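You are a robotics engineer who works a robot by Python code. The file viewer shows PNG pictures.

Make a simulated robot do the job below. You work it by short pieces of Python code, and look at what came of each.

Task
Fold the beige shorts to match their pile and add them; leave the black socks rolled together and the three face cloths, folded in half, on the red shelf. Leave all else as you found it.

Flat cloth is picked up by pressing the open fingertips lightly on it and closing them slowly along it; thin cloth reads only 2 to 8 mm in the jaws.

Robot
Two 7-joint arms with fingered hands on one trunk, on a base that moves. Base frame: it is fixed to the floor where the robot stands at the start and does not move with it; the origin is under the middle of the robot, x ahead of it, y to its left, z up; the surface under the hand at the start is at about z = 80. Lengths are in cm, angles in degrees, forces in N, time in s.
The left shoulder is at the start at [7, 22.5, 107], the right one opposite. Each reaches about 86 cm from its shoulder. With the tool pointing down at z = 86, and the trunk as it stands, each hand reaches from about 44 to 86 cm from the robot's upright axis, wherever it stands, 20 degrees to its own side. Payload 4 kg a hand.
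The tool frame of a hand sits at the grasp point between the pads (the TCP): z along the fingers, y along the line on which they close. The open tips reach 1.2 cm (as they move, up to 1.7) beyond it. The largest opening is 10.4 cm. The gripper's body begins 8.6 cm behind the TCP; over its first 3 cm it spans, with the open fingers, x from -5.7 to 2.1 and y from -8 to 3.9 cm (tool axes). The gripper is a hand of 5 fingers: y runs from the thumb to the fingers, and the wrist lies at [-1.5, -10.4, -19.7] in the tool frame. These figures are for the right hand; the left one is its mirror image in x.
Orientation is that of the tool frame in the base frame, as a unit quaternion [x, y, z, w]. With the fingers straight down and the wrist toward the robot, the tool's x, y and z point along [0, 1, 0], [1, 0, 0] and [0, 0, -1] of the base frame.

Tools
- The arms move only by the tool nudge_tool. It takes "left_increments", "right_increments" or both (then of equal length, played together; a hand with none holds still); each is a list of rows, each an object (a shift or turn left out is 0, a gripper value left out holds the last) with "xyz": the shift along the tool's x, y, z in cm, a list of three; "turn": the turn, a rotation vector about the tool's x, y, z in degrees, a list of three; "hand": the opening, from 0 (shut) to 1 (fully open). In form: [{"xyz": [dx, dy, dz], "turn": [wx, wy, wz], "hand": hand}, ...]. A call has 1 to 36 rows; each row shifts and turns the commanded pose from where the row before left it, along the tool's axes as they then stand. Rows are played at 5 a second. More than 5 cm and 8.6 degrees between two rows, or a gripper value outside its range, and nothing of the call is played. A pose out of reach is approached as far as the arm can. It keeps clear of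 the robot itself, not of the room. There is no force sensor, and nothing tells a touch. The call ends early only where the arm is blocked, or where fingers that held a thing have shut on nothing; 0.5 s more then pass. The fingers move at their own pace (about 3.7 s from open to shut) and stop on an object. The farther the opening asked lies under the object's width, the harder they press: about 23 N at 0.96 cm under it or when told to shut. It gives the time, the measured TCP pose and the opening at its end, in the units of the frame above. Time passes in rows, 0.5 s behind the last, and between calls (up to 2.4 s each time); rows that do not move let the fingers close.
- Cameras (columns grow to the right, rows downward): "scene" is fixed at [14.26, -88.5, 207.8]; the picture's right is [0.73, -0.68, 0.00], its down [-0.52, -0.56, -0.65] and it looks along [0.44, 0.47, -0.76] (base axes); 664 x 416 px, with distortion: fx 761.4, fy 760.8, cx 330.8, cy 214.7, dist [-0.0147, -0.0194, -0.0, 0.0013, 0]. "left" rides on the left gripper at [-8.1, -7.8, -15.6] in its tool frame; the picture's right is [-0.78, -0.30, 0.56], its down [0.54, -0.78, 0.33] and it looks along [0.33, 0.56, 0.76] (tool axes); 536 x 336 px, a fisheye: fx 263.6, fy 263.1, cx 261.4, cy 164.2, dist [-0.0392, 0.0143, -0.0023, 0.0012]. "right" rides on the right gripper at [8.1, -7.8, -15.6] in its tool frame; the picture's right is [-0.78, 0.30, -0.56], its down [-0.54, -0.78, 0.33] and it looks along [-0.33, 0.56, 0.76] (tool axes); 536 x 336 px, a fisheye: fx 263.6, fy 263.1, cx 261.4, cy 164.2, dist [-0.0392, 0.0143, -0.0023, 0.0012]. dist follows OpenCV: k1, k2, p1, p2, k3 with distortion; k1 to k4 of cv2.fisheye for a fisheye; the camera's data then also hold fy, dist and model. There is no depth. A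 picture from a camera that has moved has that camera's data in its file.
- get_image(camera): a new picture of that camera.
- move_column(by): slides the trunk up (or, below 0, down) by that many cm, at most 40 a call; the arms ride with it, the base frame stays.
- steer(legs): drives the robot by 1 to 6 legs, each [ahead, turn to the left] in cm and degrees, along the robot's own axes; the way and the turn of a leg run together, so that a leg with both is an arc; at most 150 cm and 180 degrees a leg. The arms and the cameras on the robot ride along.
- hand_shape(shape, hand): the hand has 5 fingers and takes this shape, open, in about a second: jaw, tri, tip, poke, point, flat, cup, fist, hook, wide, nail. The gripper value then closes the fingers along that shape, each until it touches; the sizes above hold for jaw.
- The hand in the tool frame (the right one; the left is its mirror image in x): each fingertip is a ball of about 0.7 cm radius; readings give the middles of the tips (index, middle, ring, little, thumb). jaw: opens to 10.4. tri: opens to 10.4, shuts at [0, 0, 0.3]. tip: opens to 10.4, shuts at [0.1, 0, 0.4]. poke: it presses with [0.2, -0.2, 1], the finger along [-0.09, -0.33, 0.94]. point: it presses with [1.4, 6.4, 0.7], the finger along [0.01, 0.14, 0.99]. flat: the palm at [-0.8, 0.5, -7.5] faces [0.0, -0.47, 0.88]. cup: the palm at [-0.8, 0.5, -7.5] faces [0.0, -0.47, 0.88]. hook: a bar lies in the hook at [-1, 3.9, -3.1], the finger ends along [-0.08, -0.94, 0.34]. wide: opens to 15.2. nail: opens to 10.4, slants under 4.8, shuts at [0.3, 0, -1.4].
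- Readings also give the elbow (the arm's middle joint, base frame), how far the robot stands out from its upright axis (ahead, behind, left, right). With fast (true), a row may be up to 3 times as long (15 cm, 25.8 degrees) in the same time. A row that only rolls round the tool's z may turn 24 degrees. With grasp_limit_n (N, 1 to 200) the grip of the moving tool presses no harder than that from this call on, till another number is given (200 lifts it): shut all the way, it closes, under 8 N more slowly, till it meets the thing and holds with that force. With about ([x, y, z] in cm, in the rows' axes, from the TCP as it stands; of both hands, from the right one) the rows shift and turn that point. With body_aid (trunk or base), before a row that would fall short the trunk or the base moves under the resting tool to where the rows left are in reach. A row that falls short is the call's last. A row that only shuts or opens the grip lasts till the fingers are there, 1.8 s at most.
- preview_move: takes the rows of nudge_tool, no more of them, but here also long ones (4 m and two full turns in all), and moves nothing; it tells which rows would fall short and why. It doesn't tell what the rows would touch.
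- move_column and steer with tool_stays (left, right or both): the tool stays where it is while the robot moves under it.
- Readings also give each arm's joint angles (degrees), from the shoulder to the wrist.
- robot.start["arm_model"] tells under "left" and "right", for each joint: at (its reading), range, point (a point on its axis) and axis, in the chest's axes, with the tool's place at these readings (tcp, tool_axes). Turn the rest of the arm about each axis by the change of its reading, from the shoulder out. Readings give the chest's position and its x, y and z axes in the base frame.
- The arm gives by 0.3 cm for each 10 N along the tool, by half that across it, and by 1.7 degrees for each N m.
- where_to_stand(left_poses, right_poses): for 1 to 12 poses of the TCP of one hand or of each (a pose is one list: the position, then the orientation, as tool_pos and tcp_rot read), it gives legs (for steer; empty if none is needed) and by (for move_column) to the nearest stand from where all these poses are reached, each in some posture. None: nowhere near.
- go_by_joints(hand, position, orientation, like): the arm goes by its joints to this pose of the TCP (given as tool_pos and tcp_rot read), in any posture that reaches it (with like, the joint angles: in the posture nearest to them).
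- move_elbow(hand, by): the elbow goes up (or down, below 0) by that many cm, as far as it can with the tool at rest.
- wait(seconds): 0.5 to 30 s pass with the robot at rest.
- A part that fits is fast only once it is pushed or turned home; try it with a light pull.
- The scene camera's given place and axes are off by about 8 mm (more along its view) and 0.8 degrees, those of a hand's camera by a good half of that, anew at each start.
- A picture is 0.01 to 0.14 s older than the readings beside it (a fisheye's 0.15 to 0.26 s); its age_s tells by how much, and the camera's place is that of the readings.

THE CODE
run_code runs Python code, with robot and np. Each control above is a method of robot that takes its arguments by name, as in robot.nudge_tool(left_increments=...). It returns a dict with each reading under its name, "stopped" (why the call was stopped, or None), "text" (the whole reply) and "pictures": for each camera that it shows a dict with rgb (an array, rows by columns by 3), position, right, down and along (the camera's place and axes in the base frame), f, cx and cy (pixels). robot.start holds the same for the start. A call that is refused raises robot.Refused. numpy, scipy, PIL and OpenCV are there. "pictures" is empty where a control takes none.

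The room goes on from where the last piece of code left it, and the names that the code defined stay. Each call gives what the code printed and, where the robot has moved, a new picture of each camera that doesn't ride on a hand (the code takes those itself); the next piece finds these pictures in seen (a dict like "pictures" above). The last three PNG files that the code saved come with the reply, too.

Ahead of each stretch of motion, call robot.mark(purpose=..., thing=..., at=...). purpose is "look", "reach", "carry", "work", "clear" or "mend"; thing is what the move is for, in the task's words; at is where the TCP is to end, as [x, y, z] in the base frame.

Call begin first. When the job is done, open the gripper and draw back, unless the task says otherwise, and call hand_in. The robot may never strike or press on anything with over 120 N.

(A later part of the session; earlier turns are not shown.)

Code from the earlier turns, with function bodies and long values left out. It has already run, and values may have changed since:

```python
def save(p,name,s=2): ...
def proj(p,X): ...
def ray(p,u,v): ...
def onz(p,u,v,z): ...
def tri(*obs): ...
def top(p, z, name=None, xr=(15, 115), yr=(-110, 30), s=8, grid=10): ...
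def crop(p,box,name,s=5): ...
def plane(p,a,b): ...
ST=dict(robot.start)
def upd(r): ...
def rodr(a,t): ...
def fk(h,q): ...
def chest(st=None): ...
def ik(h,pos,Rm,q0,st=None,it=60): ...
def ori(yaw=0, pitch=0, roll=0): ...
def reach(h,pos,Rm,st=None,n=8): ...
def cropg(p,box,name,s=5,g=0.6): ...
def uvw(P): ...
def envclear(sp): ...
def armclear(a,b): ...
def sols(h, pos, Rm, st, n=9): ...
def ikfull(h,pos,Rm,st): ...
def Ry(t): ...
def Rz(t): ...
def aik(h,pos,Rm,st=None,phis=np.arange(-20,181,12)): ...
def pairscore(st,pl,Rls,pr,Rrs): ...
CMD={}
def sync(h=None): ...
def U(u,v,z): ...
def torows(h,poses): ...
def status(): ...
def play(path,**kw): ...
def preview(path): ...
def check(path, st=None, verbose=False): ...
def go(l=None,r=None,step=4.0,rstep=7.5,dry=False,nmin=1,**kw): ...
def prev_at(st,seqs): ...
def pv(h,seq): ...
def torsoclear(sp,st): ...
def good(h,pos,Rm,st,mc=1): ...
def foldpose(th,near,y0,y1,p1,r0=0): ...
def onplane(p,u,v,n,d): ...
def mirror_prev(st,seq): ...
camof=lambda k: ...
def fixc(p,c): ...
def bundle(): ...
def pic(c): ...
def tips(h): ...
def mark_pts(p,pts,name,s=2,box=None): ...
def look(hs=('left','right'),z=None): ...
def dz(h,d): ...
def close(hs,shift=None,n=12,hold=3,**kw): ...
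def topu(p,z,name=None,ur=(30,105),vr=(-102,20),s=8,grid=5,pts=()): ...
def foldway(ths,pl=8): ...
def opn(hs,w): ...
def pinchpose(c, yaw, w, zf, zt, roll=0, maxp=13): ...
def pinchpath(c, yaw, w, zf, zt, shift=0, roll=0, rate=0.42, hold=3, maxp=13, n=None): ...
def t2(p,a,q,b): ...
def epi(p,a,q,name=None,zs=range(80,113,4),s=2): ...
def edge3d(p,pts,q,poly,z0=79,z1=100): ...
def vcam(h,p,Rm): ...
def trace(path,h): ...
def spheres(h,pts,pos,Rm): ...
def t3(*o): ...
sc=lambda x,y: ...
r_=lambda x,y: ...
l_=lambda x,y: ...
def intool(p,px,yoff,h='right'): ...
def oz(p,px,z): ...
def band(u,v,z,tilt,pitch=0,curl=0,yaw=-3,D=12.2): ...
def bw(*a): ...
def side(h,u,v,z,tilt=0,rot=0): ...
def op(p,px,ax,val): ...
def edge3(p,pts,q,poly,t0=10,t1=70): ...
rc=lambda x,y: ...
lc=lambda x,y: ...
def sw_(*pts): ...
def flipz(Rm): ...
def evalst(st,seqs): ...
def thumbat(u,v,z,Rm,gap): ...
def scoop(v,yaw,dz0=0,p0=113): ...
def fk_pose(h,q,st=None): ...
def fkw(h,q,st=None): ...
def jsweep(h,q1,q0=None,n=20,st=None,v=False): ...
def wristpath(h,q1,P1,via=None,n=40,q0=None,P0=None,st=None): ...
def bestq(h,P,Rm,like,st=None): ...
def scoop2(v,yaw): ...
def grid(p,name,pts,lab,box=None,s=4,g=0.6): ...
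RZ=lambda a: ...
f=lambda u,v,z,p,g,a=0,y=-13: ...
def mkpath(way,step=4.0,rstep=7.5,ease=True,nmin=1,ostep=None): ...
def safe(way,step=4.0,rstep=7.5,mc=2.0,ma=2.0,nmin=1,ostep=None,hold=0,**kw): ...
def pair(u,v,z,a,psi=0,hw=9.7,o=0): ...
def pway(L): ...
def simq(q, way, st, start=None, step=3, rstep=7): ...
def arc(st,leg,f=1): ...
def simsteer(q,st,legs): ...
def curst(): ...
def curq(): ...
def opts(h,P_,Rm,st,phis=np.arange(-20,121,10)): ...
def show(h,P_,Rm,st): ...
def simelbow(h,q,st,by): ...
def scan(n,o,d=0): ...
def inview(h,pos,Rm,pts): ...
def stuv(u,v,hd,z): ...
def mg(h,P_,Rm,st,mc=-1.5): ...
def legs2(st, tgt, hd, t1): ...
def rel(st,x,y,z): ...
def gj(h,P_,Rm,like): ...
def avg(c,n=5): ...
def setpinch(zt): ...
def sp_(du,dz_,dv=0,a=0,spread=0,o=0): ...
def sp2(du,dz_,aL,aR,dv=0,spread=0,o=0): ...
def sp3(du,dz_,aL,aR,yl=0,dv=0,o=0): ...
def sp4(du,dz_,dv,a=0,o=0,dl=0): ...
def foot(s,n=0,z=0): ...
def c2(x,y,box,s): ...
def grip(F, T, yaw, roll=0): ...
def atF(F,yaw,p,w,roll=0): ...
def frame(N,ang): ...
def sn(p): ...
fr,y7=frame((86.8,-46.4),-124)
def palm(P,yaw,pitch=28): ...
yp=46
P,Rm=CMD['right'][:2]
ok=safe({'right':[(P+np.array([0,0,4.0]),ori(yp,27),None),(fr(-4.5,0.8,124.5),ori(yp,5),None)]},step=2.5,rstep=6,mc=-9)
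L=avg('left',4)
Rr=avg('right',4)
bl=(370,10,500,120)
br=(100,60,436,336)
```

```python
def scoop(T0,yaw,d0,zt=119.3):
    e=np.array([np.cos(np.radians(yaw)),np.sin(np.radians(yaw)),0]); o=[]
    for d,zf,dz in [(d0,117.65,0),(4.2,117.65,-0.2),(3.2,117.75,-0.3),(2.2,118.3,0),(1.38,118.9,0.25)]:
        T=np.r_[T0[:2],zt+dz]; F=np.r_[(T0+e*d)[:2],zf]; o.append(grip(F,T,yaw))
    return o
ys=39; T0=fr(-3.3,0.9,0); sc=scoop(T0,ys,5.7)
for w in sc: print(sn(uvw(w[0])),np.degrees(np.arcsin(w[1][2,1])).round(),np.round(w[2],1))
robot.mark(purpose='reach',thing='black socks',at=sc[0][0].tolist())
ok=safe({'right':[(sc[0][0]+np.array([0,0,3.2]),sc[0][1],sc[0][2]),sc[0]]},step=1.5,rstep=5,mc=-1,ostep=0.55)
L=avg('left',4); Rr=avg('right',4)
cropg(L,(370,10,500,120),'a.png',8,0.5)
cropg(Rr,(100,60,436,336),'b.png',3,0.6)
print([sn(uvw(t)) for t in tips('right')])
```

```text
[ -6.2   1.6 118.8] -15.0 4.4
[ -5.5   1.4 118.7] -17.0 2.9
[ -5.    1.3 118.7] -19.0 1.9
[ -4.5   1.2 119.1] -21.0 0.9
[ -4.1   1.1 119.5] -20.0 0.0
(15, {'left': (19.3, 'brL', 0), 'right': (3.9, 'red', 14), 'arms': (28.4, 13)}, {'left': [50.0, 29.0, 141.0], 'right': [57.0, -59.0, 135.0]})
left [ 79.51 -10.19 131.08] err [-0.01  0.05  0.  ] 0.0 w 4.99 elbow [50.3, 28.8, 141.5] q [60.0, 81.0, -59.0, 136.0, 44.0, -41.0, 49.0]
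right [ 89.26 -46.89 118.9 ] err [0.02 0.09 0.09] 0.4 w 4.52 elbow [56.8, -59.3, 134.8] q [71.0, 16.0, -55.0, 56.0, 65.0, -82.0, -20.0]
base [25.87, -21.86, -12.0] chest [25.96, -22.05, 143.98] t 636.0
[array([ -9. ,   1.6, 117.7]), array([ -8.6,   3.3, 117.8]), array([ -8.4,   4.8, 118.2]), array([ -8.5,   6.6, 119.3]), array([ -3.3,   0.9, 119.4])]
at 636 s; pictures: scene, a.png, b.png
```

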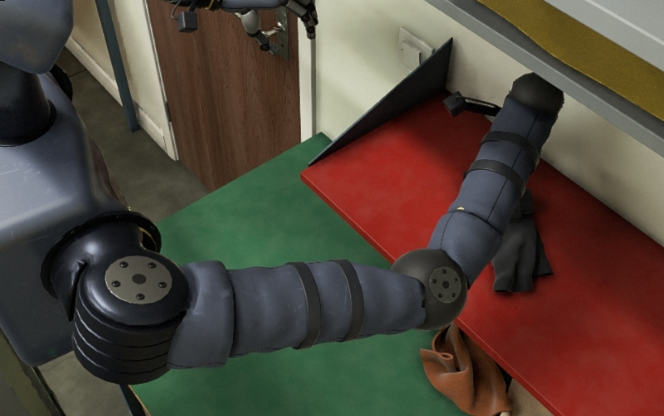

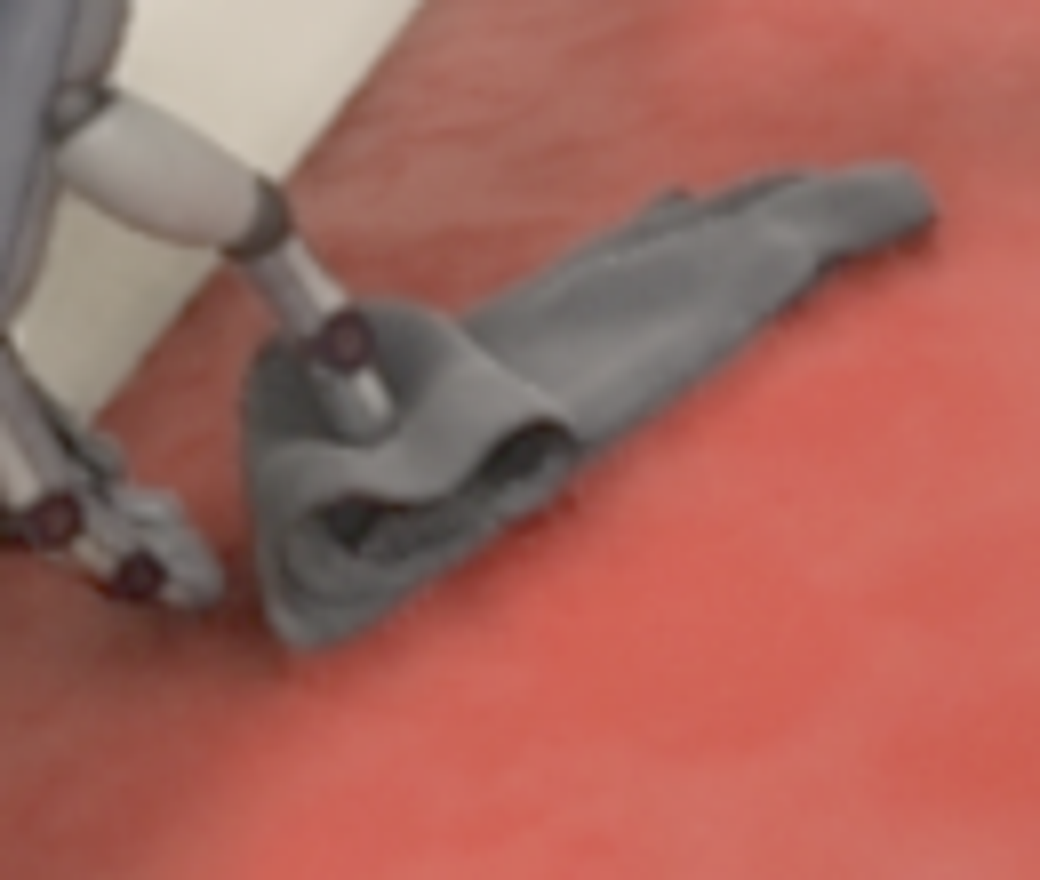

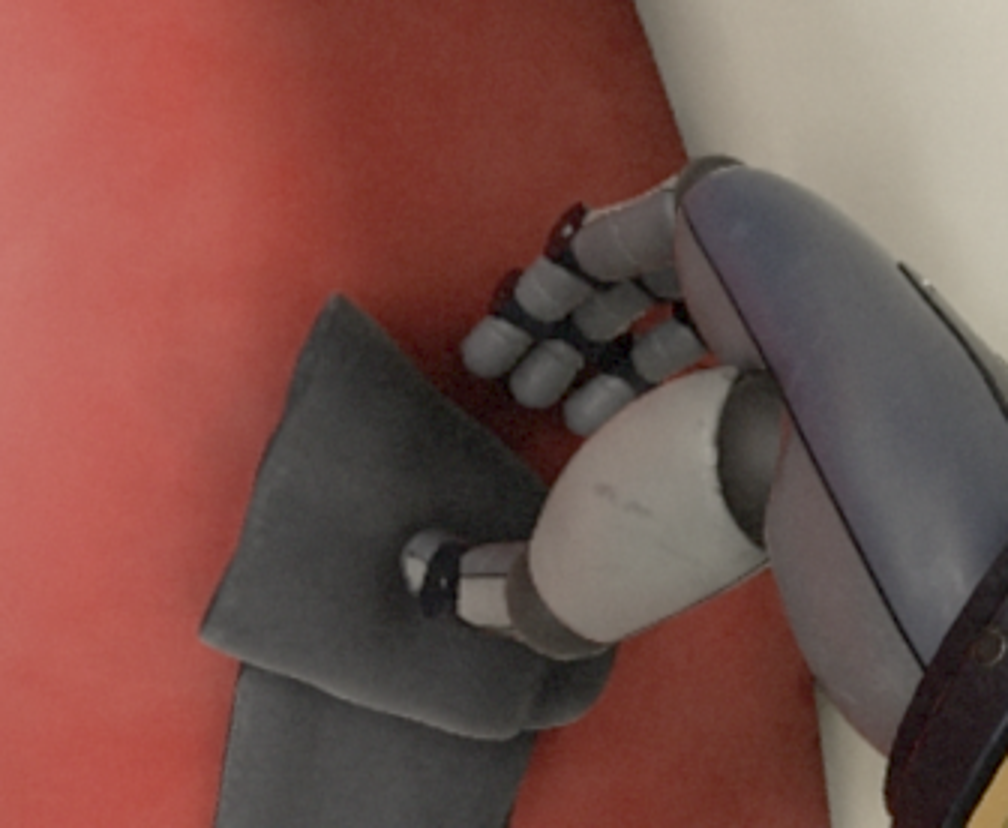

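```python
robot.mark(purpose='work',thing='black socks',at=sc[-1][0].tolist())
ok=safe({'right':sc[1:]},step=1.0,rstep=5,mc=-1,ostep=0.42,hold=2)
L=avg('left',4); Rr=avg('right',4)
cropg(L,(370,10,500,120),'a.png',8,0.5)
cropg(Rr,(100,60,436,336),'b.png',3,0.6)
print([sn(uvw(t)) for t in tips('right')])
```

```text
(12, {'left': (19.3, 'brL', 0), 'right': (3.5, 'red', 5), 'arms': (28.2, 8)}, {'left': [50.0, 29.0, 141.0], 'right': [57.0, -60.0, 136.0]})
left [ 79.52 -10.22 131.08] err [0.   0.02 0.  ] 0.0 w 4.99 elbow [50.3, 28.8, 141.5] q [60.0, 81.0, -59.0, 136.0, 44.0, -41.0, 49.0]
right [ 87.61 -48.26 119.56] err [0.03 0.06 0.02] 0.4 w 0.86 elbow [56.9, -59.6, 135.6] q [73.0, 17.0, -56.0, 56.0, 65.0, -87.0, -20.0]
base [25.87, -21.86, -12.0] chest [25.98, -22.08, 143.98] t 639.3
[array([ -5.4,   0.9, 118.7]), array([ -4.8,   2.5, 119. ]), array([ -4.2,   3.9, 119.3]), array([ -4.3,   5.5, 120.4]), array([ -3.3,   0.9, 119.7])]
at 640 s; pictures: scene, a.png, b.png
```

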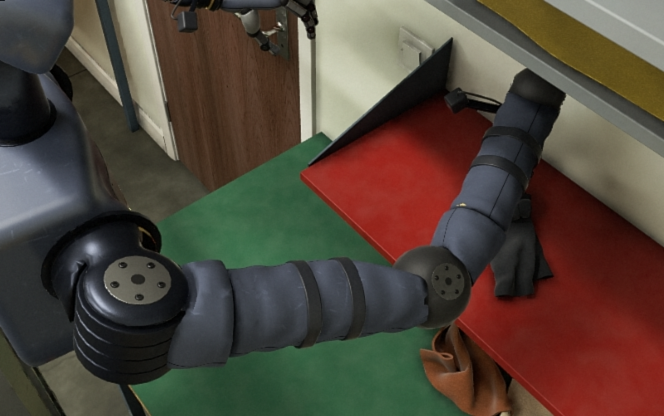

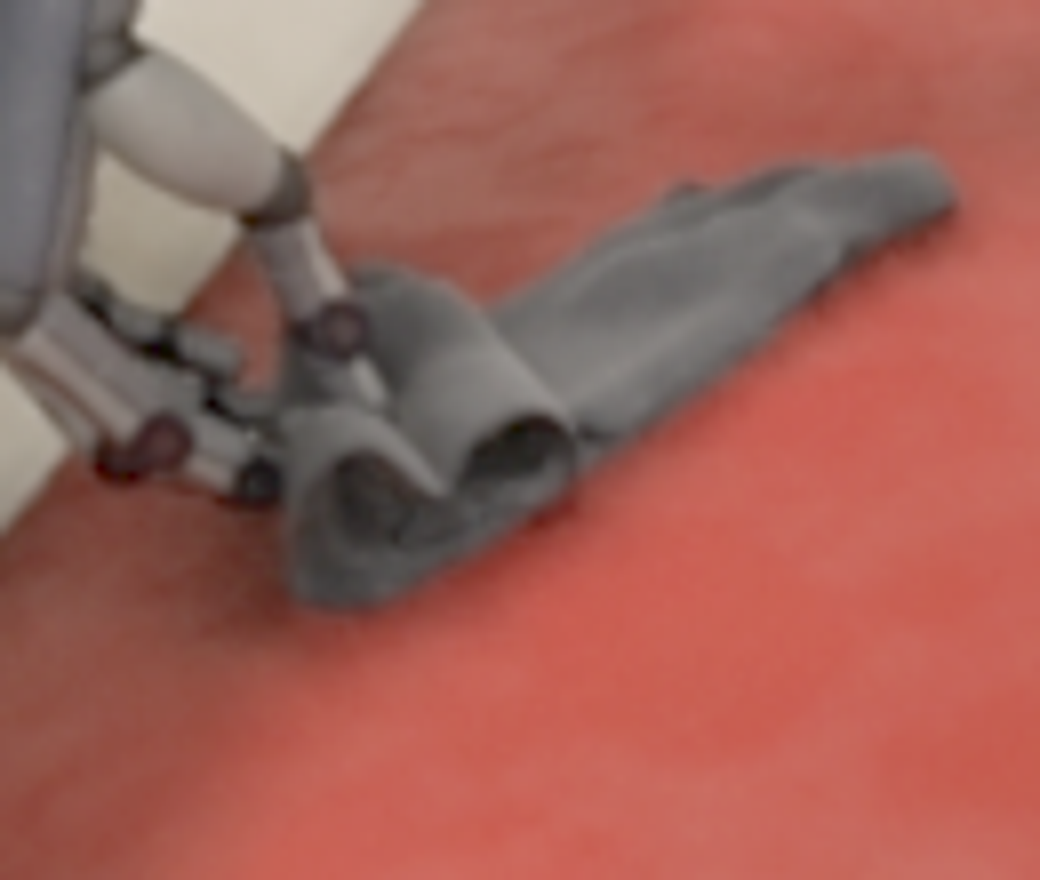

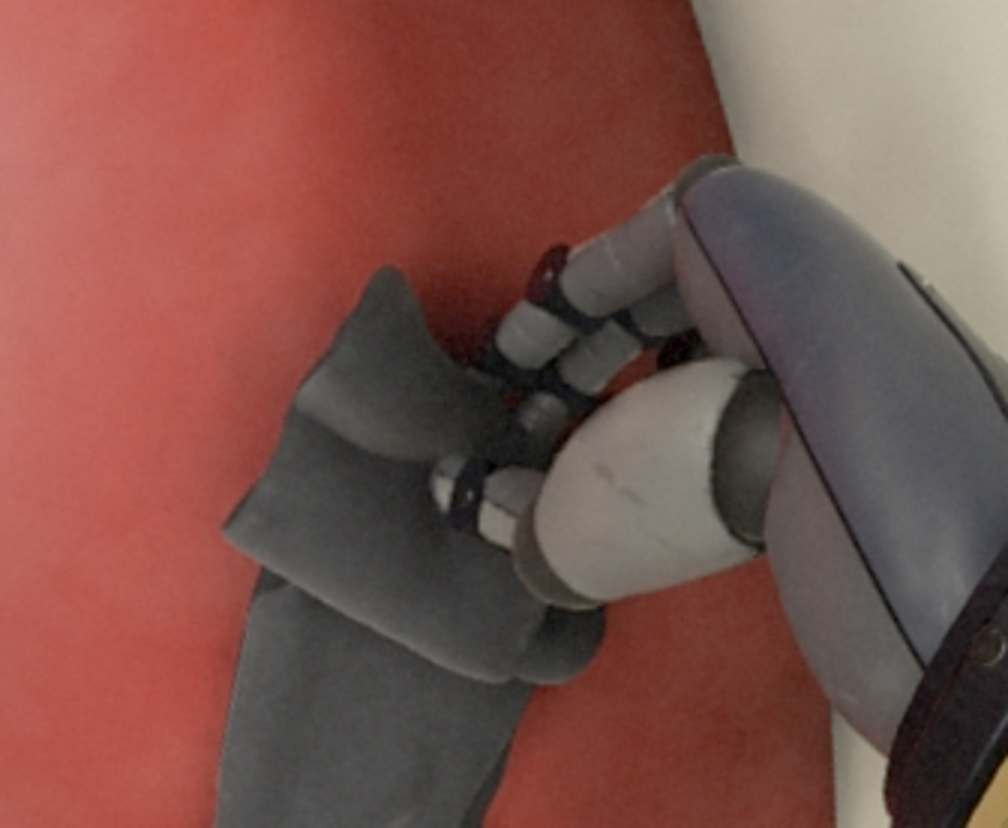

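```python
way={'right':[(fr(-3.0,1.0,121.3),ori(41,-5),0),(fr(-1.0,0.9,122.4),ori(45,18),0),(fr(0.8,0.8,122.3),ori(49,40),0)]}
robot.mark(purpose='work',thing='black socks',at=fr(3.0,0.8,120.8).tolist())
ok=safe(way,step=1.2,rstep=6,mc=-1)
L=avg('left',4); Rr=avg('right',4)
cropg(L,(370,10,500,120),'a.png',8,0.5)
cropg(Rr,(100,60,436,336),'b.png',3,0.6)
print([sn(uvw(t)) for t in tips('right')])
```

```text
(12, {'left': (19.3, 'brL', 0), 'right': (4.8, 'red', 0), 'arms': (29.4, 0)}, {'left': [50.0, 29.0, 141.0], 'right': [42.0, -67.0, 123.0]})
left [ 79.52 -10.23 131.07] err [ 0.    0.01 -0.01] 0.0 w 4.99 elbow [50.3, 28.8, 141.5] q [60.0, 81.0, -59.0, 136.0, 44.0, -41.0, 49.0]
right [ 84.37 -51.97 122.41] err [0.01 0.1  0.11] 0.4 w 0.39 elbow [41.8, -67.5, 123.3] q [37.0, 36.0, -21.0, 81.0, 105.0, -56.0, -60.0]
base [25.87, -21.86, -12.0] chest [25.98, -22.09, 143.97] t 643.5
[array([ -0.7,  -0.3, 122.9]), array([ -0.4,   1.9, 122.8]), array([  0.4,   3.6, 122.7]), array([  1.4,   5. , 123.7]), array([  1.1,   0.4, 121.8])]
at 644 s; pictures: scene, a.png, b.png
```

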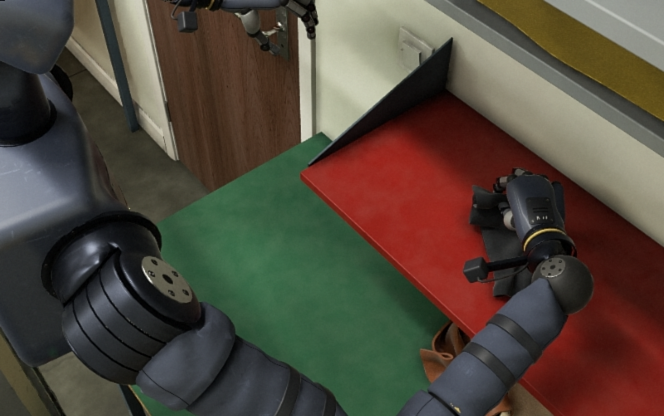

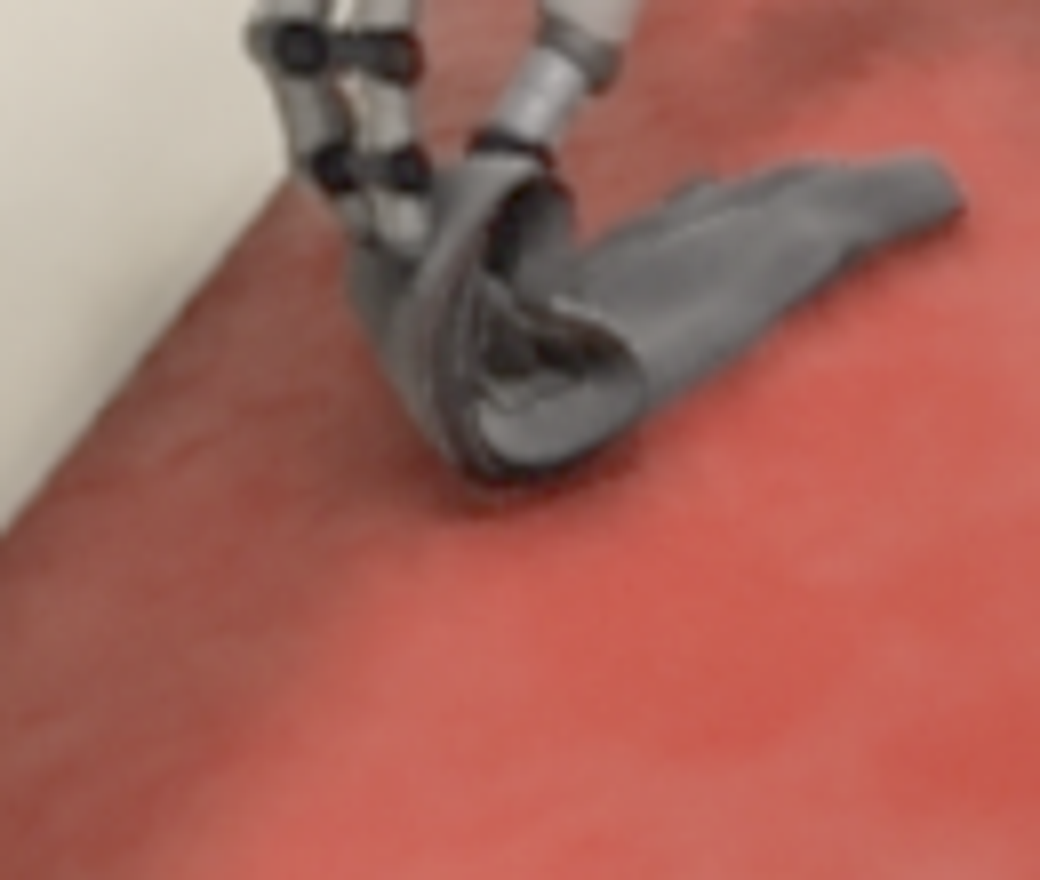

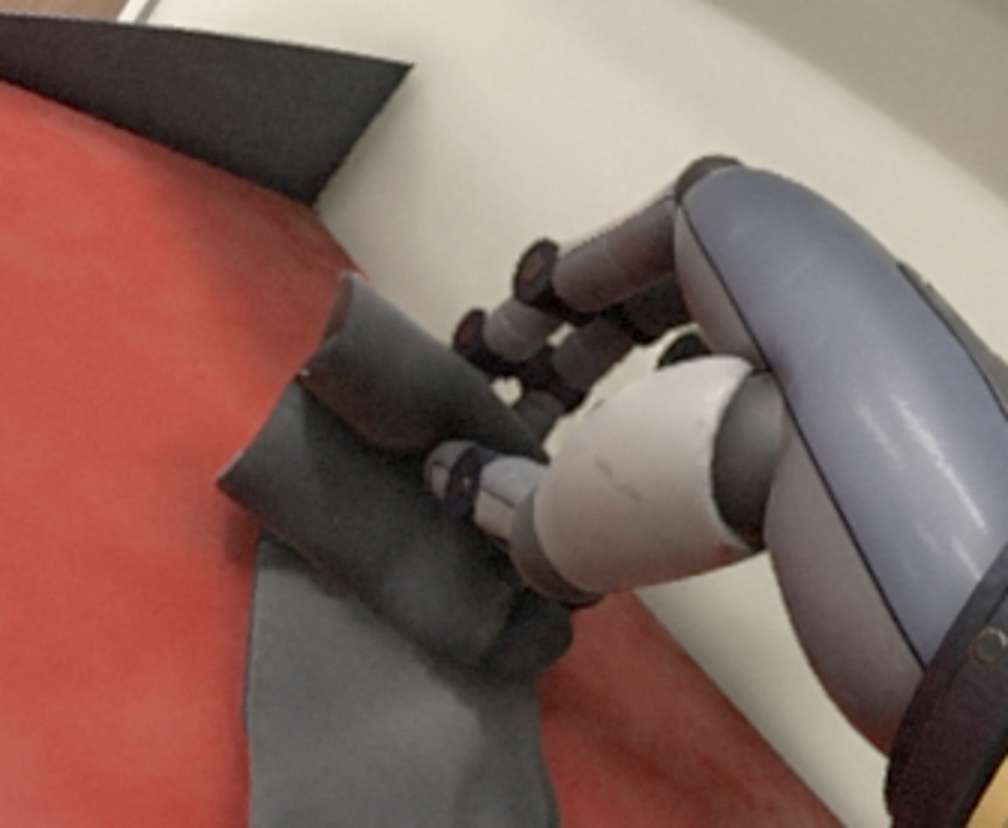

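```python
way={'right':[(fr(2.0,0.8,124.2),ori(50,42),0),(fr(4.0,0.7,124.6),ori(51,45),0),(fr(6.2,0.6,123.6),ori(52,48),0)]}
robot.mark(purpose='work',thing='black socks',at=fr(7.5,0.6,121.0).tolist())
ok=safe(way,step=1.2,rstep=6,mc=-1)
L=avg('left',4); Rr=avg('right',4)
cropg(L,(385,0,515,110),'a.png',8,0.5)
cropg(Rr,(100,60,436,336),'b.png',3,0.6)
print([sn(uvw(t)) for t in tips('right')])
```

```text
(7, {'left': (19.3, 'brL', 0), 'right': (5.6, 'red', 6), 'arms': (41.2, 0)}, {'left': [50.0, 29.0, 141.0], 'right': [39.0, -68.0, 122.0]})
left [ 79.51 -10.22 131.08] err [-0.01  0.02  0.  ] 0.0 w 4.99 elbow [50.3, 28.8, 141.4] q [60.0, 81.0, -59.0, 136.0, 44.0, -41.0, 49.0]
right [ 80.96 -56.26 123.67] err [0.01 0.   0.07] 0.4 w 0.39 elbow [39.0, -68.3, 122.6] q [31.0, 38.0, -13.0, 79.0, 117.0, -63.0, -71.0]
base [25.87, -21.86, -12.0] chest [25.97, -22.09, 143.92] t 645.3
[array([  4.9,  -0.5, 124.3]), array([  5.1,   1.7, 124.2]), array([  5.8,   3.4, 124. ]), array([  6.9,   4.9, 124.9]), array([  6.5,   0.3, 123. ])]
at 646 s; pictures: scene, a.png, b.png
```

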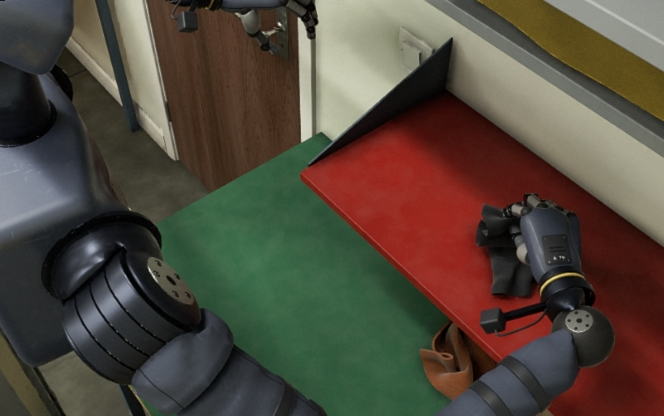

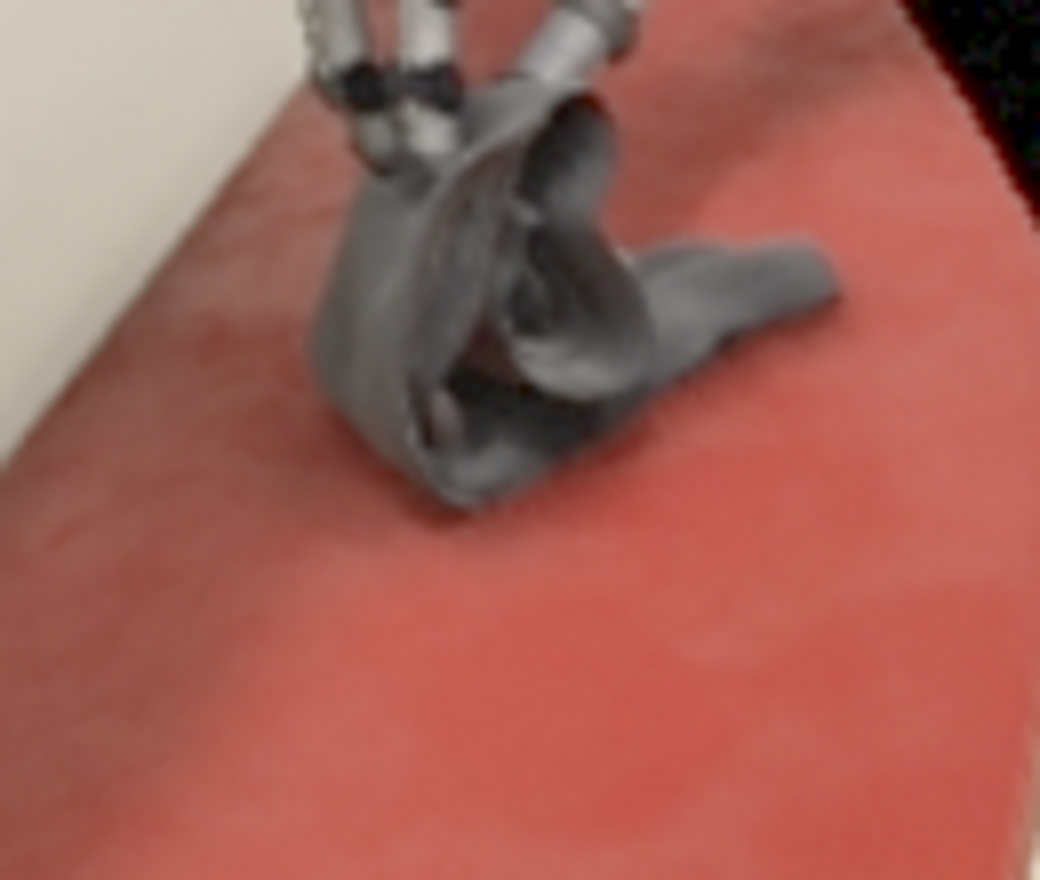

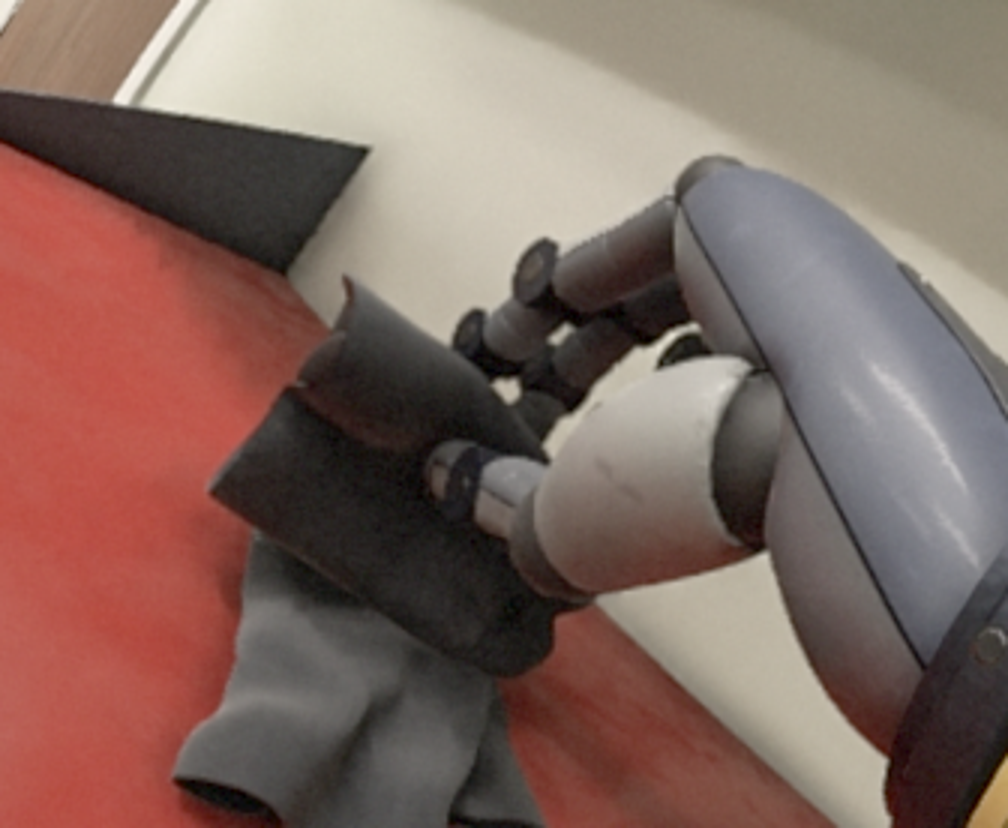

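```python
way={'right':[(fr(3.8,0.7,123.4),ori(52,50),0),(fr(3.3,0.7,122.4),ori(52,50),0),(fr(6.0,0.6,121.9),ori(52,50),0),(fr(8.4,0.6,120.9),ori(52,49),0)]}
ok=safe(way,step=1.0,rstep=6,mc=-1)
L=avg('left',4); Rr=avg('right',4)
cropg(L,(385,0,515,110),'a.png',8,0.5)
cropg(Rr,(100,60,436,336),'b.png',3,0.6)
print([sn(uvw(t)) for t in tips('right')])
```

```text
(11, {'left': (19.3, 'brL', 0), 'right': (2.8, 'red', 10), 'arms': (41.3, 3)}, {'left': [50.0, 29.0, 141.0], 'right': [38.0, -68.0, 122.0]})
left [ 79.51 -10.23 131.08] err [-0.01  0.01  0.  ] 0.0 w 4.99 elbow [50.3, 28.8, 141.4] q [60.0, 81.0, -59.0, 136.0, 44.0, -41.0, 49.0]
right [ 79.68 -58.03 120.96] err [ 0.05 -0.01  0.06] 0.2 w 0.39 elbow [37.8, -67.9, 121.6] q [28.0, 38.0, -9.0, 76.0, 119.0, -66.0, -76.0]
base [25.87, -21.86, -12.0] chest [25.97, -22.1, 143.92] t 648.0
[array([  7.1,  -0.4, 121.6]), array([  7.3,   1.7, 121.5]), array([  8. ,   3.5, 121.3]), array([  9.1,   4.9, 122.1]), array([  8.7,   0.3, 120.3])]
at 649 s; pictures: scene, a.png, b.png
```

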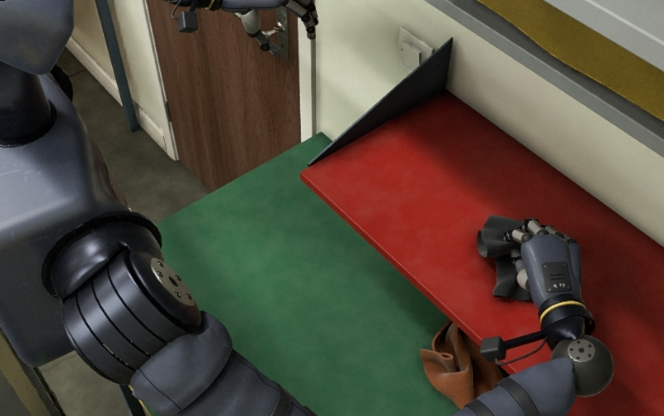

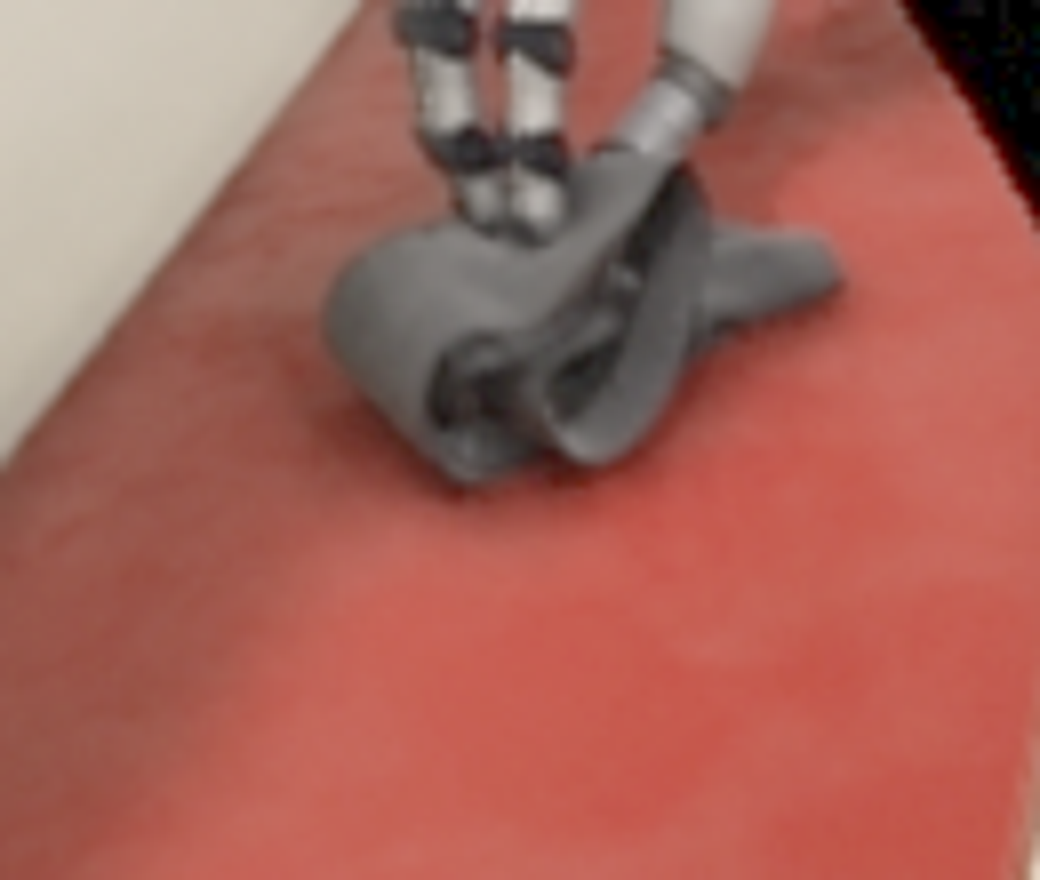

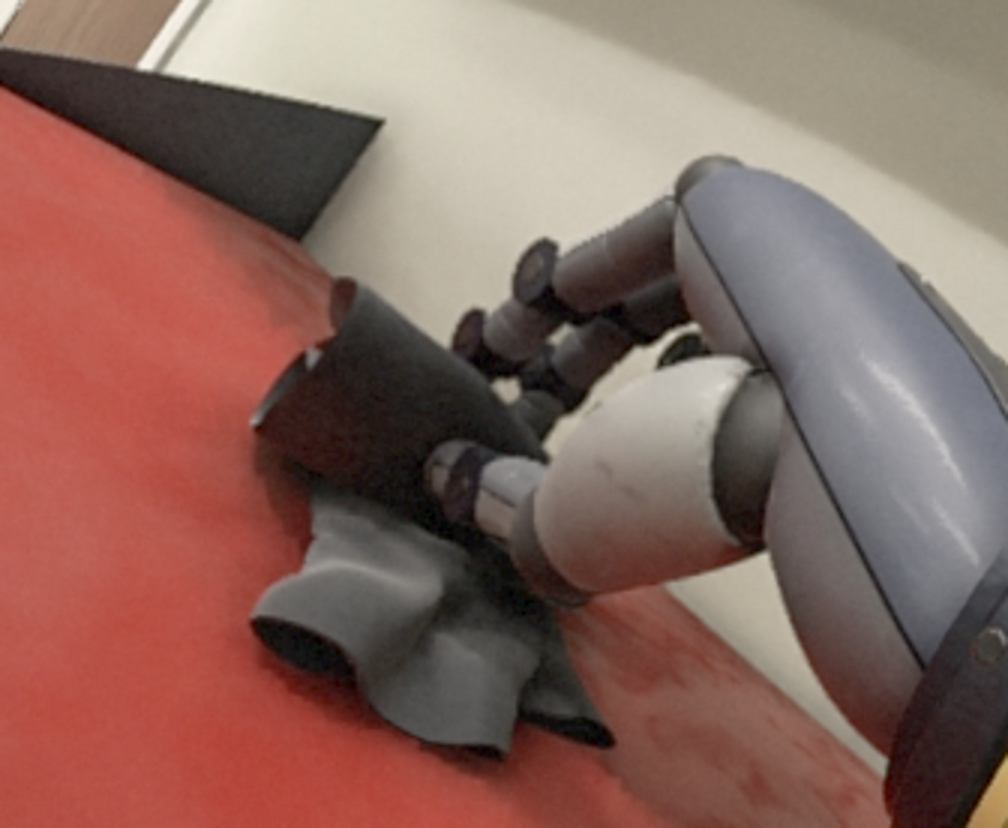

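```python
way={'right':[(fr(9.0,0.6,120.1),ori(52,47),0),
  grip(fr(8.4,0.7,120.7),fr(10.9,0.4,119.3),50),
  grip(fr(8.8,0.8,120.6),fr(13.6,0.0,119.5),47),
  grip(fr(8.8,0.8,120.8),fr(14.9,-0.3,120.0),45),
  grip(fr(6.5,1.0,124.8),fr(13.4,-0.3,124.0),44)]}
robot.mark(purpose='work',thing='black socks',at=way['right'][-2][0].tolist())
ok=safe(way,step=1.2,rstep=5,mc=0.5,ostep=0.5)
L=avg('left',4); Rr=avg('right',4)
cropg(L,(385,0,515,110),'a.png',8,0.5)
cropg(Rr,(100,60,436,336),'b.png',3,0.6)
print([sn(uvw(t)) for t in tips('right')])
```

```text
(16, {'left': (19.3, 'brL', 0), 'right': (2.5, 'red', 0), 'arms': (41.6, 0)}, {'left': [50.0, 29.0, 141.0], 'right': [42.0, -73.0, 131.0]})
left [ 79.53 -10.23 131.07] err [ 0.01  0.01 -0.01] 0.0 w 4.99 elbow [50.3, 28.8, 141.5] q [60.0, 81.0, -59.0, 136.0, 44.0, -41.0, 49.0]
right [ 78.66 -59.06 124.81] err [0.09 0.12 0.05] 0.5 w 5.42 elbow [41.7, -72.9, 131.2] q [52.0, 48.0, -33.0, 90.0, 86.0, -75.0, -31.0]
base [25.87, -21.86, -12.0] chest [25.99, -22.09, 143.96] t 652.5
[array([  6.3,   0.4, 124.9]), array([  6.5,   2.1, 124.9]), array([  6.8,   3.7, 125.3]), array([  7. ,   5.2, 126.6]), array([ 13.2,   0. , 124.1])]
at 653 s; pictures: scene, a.png, b.png
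```

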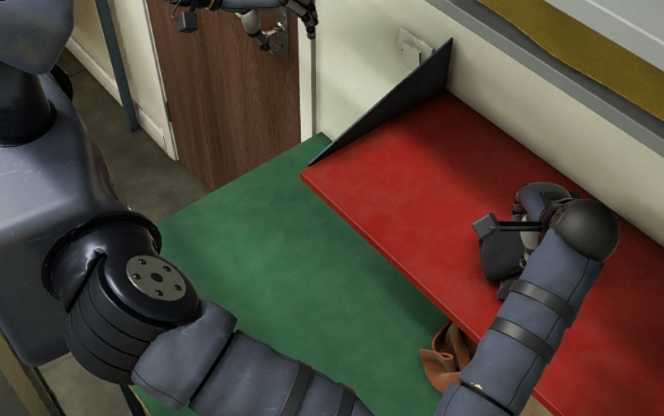

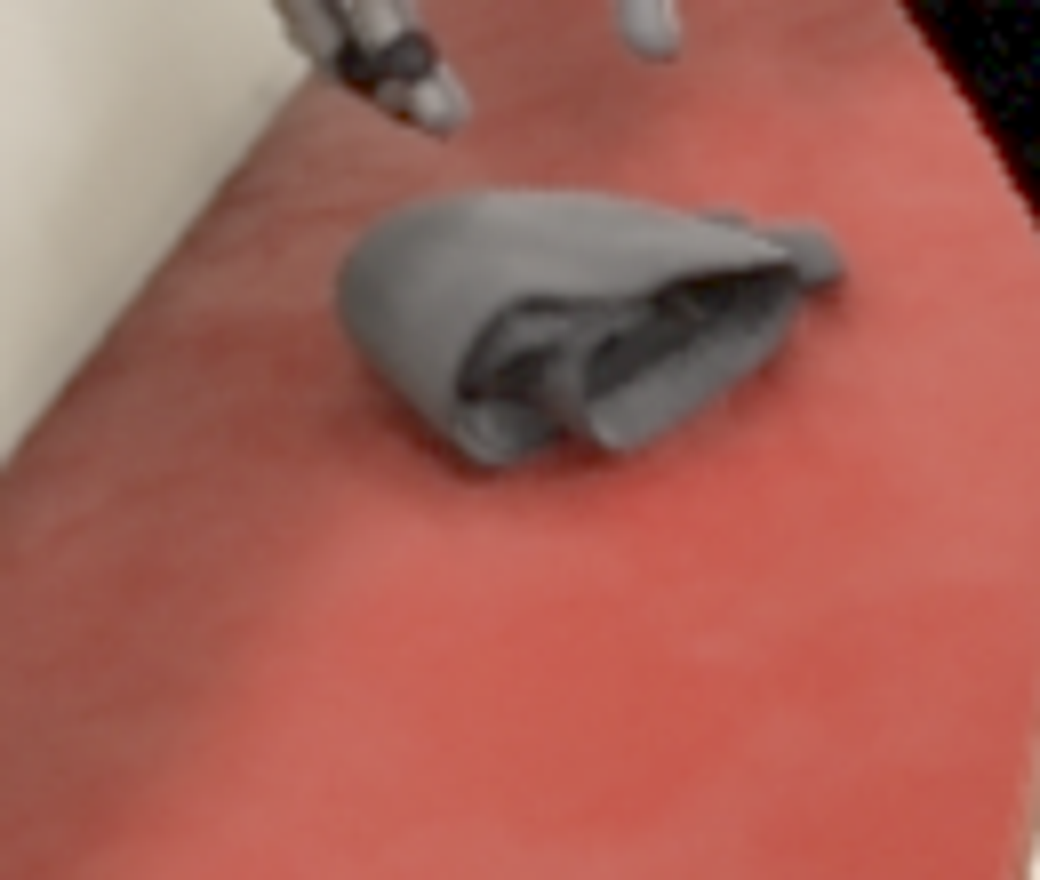

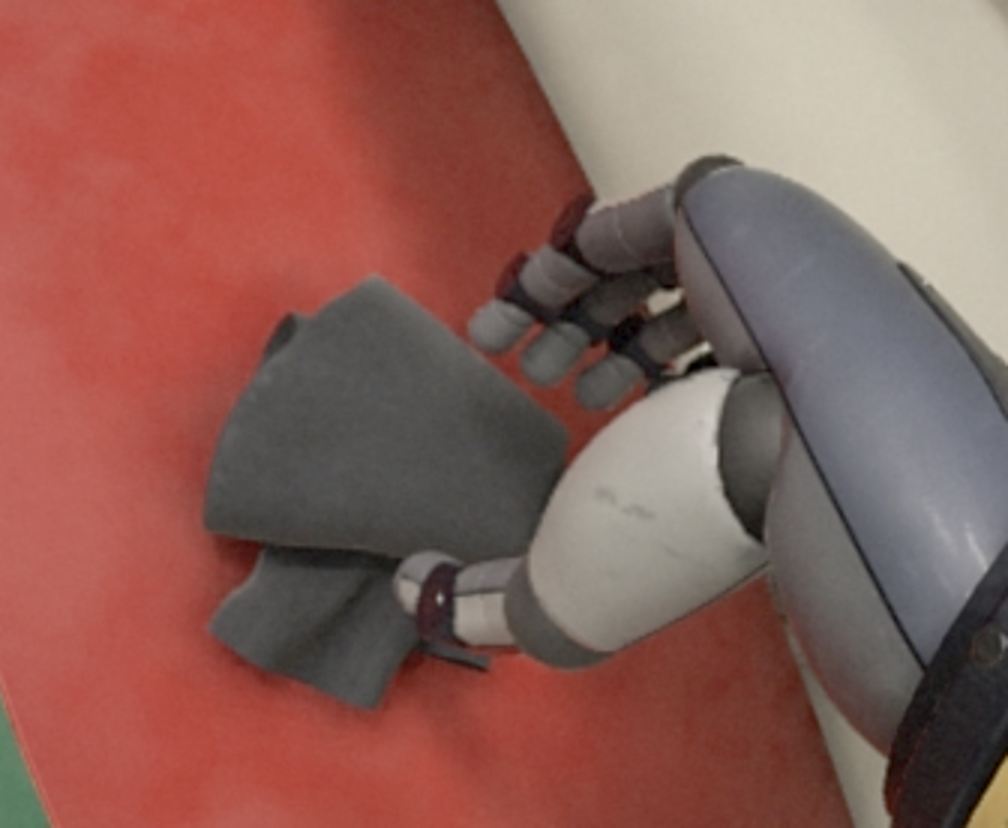

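```python
bl=(385,0,515,110); br=(100,60,436,336)
for a,b in [((795,265),(207,525)),((470,370),(375,276)),((842,272),(210,630)),((615,447),(290,316))]:
    x=t2(L,c2(*a,bl,8),Rr,c2(*b,br,3)); print(x,sn(x[0]))
for b,z in [((207,525),119.5),((395,556),119.5),((375,276),119),((470,350),119),((568,432),119),((210,630),117.5),((372,708),117.5),((488,665),117.3)]:
    print(b,sn(op(Rr,c2(*b,br,3),2,z)))
topu(Rr,119,'a.png',ur=(68,96),vr=(-68,-40),s=30,pts=[fr(0,0,119),fr(10,0,119),fr(5,0,119),fr(5,5,119)])
S=avg('scene',4); topu(S,81,'b.png',ur=(30,105),vr=(-102,-20),s=11)
```

```text
(array([ 77. , -53.8, 119. ]), 0.12) [ 11.6  -4.  119. ]
(array([ 84.5, -47.6, 120.2]), 0.13) [  2.3  -1.2 120.2]
(array([ 76.5, -56.5, 117.5]), 0.12) [ 14.1  -2.9 117.5]
(array([ 81.8, -47.8, 118. ]), 0.45) [  4.   -3.4 118. ]
(207, 525) [ 11.9  -4.2 119.5]
(395, 556) [ 10.9   1.6 119.5]
(375, 276) [  1.1  -0.7 119. ]
(470, 350) [  2.3   3.6 119. ]
(568, 432) [  3.8   8.3 119. ]
(210, 630) [ 14.3  -2.9 117.5]
(372, 708) [ 15.3   2.5 117.5]
(488, 665) [ 13.    6.8 117.3]
at 653 s; pictures: a.png, b.png
```

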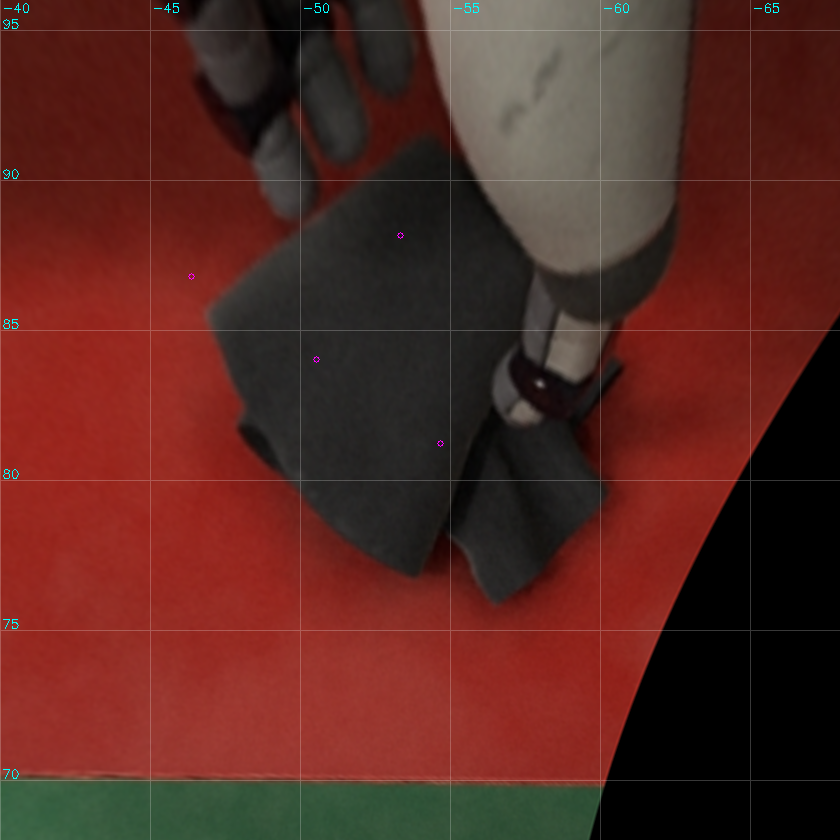

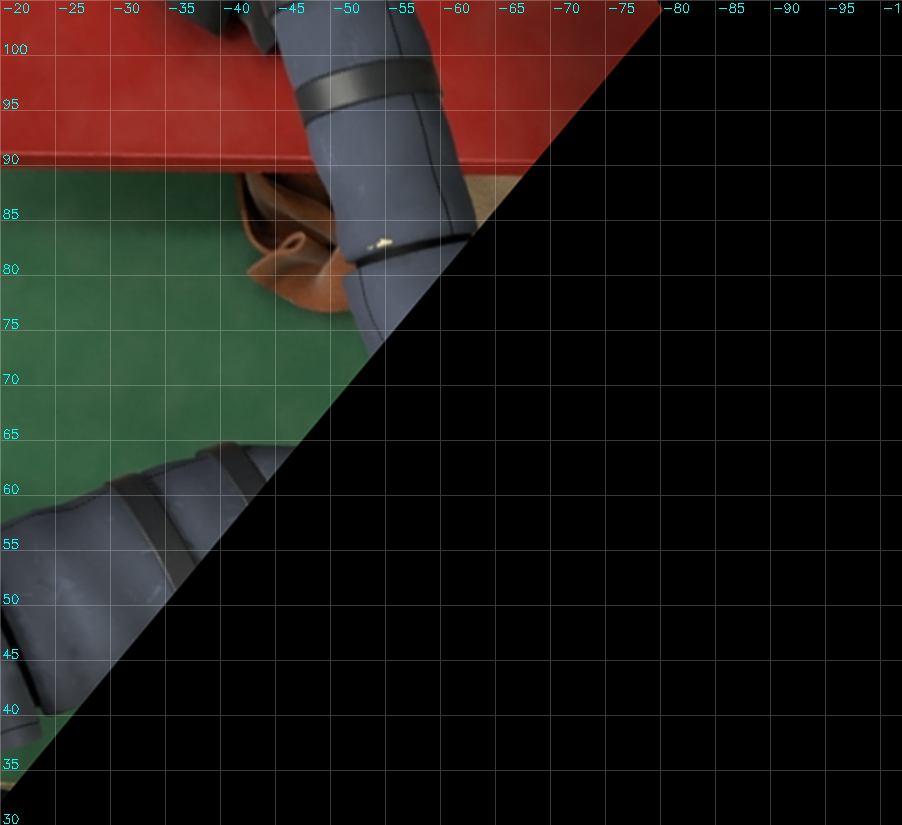

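```python
def qs(h,way,st=None,q=None):
    q=np.array(ST[h+'_joint angles']) if q is None else q
    p=mkpath({h:way},2.0); out=[]
    for P,Rm,_ in p[h]:
        q,e,pts=ik(h,P,Rm,q,st); out.append(np.r_[q,e])
    return np.array(out)
for yw,ro in [(45,0),(38,0),(45,-8),(45,8),(38,-8)]:
    e=np.array([np.cos(np.radians(yw)),np.sin(np.radians(yw)),0]); T=fr(10.6,1.0,119.7)
    g0=grip(np.r_[(T+e*9.8)[:2],117.75],T,yw,ro); g1=grip(np.r_[(T+e*5.5)[:2],118.0],T-np.array([0,0,0.4]),yw,ro)
    way=[(g0[0]+np.array([0,0,4]),g0[1],g0[2]),g0,g1]
    o=qs('right',way); print(yw,ro,np.degrees(np.arcsin(g0[1][2,1])).round(),np.degrees(np.arcsin(g1[1][2,1])).round(),o[-1].round(1),preview(mkpath({'right':way},2.0))[:60])
print(robot.start['arm_model']['right']['range'])
```

```text
45 0 -11.0 -12.0 [ 61.4  38.  -46.9  77.4  74.1 -85.3 -28.9   0. ] every row is in reach
right fingertips at the last pose, as 
38 0 -11.0 -12.0 [ 60.9  38.5 -46.9  78.8  71.5 -84.  -21.6   0. ] every row is in reach
right fingertips at the last pose, as 
45 -8 -11.0 -12.0 [ 59.7  40.2 -47.8  85.   68.6 -82.1 -27.7   0. ] every row is in reach
right fingertips at the last pose, as 
45 8 -11.0 -12.0 [ 63.2  35.6 -46.2  69.2  78.9 -88.6 -30.2   0. ] every row is in reach
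right fingertips at the last pose, as 
38 -8 -11.0 -12.0 [ 59.7  40.2 -48.2  85.7  65.5 -81.7 -20.1   0. ] every row is in reach
right fingertips at the last pose, as 
[[-66.0, 170.0], [-23.0, 147.0], [-147.0, 147.0], [2.0, 144.0], [-164.0, 164.0], [-115.0, 115.0], [-172.0, 172.0]]
at 653 s; pictures: scene
```

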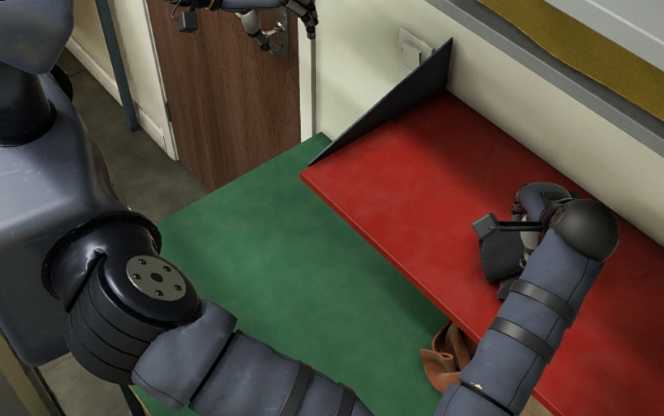

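```python
yw=47; e=np.array([np.cos(np.radians(yw)),np.sin(np.radians(yw)),0]); T=fr(10.7,1.0,119.7)
g0=grip(np.r_[(T+e*10.0)[:2],117.8],T,yw)
g1=grip(np.r_[(T+e*7.2)[:2],117.75],T-np.array([0,0,0.3]),yw)
g2=grip(np.r_[(T+e*5.3)[:2],118.3],T-np.array([0,0,0.5]),yw)
robot.mark(purpose='reach',thing='black socks',at=g0[0].tolist())
ok=safe({'right':[(g0[0]+np.array([0,0,4.2]),g0[1],g0[2]),g0]},step=1.5,rstep=5,mc=-1,ostep=0.55)
L=avg('left',4); cropg(L,(385,0,515,110),'c.png',8,0.5)
if ok:
    robot.mark(purpose='work',thing='black socks',at=g2[0].tolist())
    ok=safe({'right':[g1,g2]},step=1.0,rstep=5,mc=-1,ostep=0.42,hold=1)
L=avg('left',4); Rr=avg('right',4)
cropg(L,(385,0,515,110),'a.png',8,0.5)
cropg(Rr,(100,60,436,336),'b.png',3,0.6)
print([sn(uvw(t)) for t in tips('right')])
```

```text
(10, {'left': (19.3, 'brL', 0), 'right': (4.5, 'red', 9), 'arms': (40.8, 7)}, {'left': [50.0, 29.0, 141.0], 'right': [49.0, -68.0, 132.0]})
left [ 79.53 -10.21 131.07] err [ 0.01  0.03 -0.01] 0.0 w 4.99 elbow [50.3, 28.8, 141.5] q [60.0, 81.0, -59.0, 136.0, 44.0, -41.0, 49.0]
right [ 82.08 -56.31 119.24] err [0.03 0.05 0.15] 0.2 w 8.66 elbow [49.2, -68.2, 132.1] q [62.0, 35.0, -46.0, 75.0, 74.0, -84.0, -31.0]
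base [25.87, -21.86, -12.0] chest [25.99, -22.08, 143.96] t 655.7
(13, {'left': (19.3, 'brL', 0), 'right': (4.2, 'red', 4), 'arms': (40.8, 0)}, {'left': [50.0, 29.0, 141.0], 'right': [47.0, -70.0, 132.0]})
left [ 79.53 -10.21 131.07] err [ 0.01  0.03 -0.01] 0.0 w 4.99 elbow [50.3, 28.8, 141.5] q [60.0, 81.0, -59.0, 136.0, 44.0, -41.0, 49.0]
right [ 80.51 -58.07 119.19] err [0.07 0.01 0.09] 0.2 w 3.35 elbow [47.0, -69.8, 131.6] q [59.0, 39.0, -44.0, 79.0, 76.0, -83.0, -32.0]
base [25.87, -21.86, -12.0] chest [25.99, -22.07, 143.96] t 659.8
[array([  5.7,   1. , 118.5]), array([  5.5,   2.6, 118.6]), array([  6.1,   4.3, 118.8]), array([  6. ,   5.9, 120.1]), array([  9.8,   1.2, 119.3])]
at 660 s; pictures: scene, c.png, a.png, b.png
```

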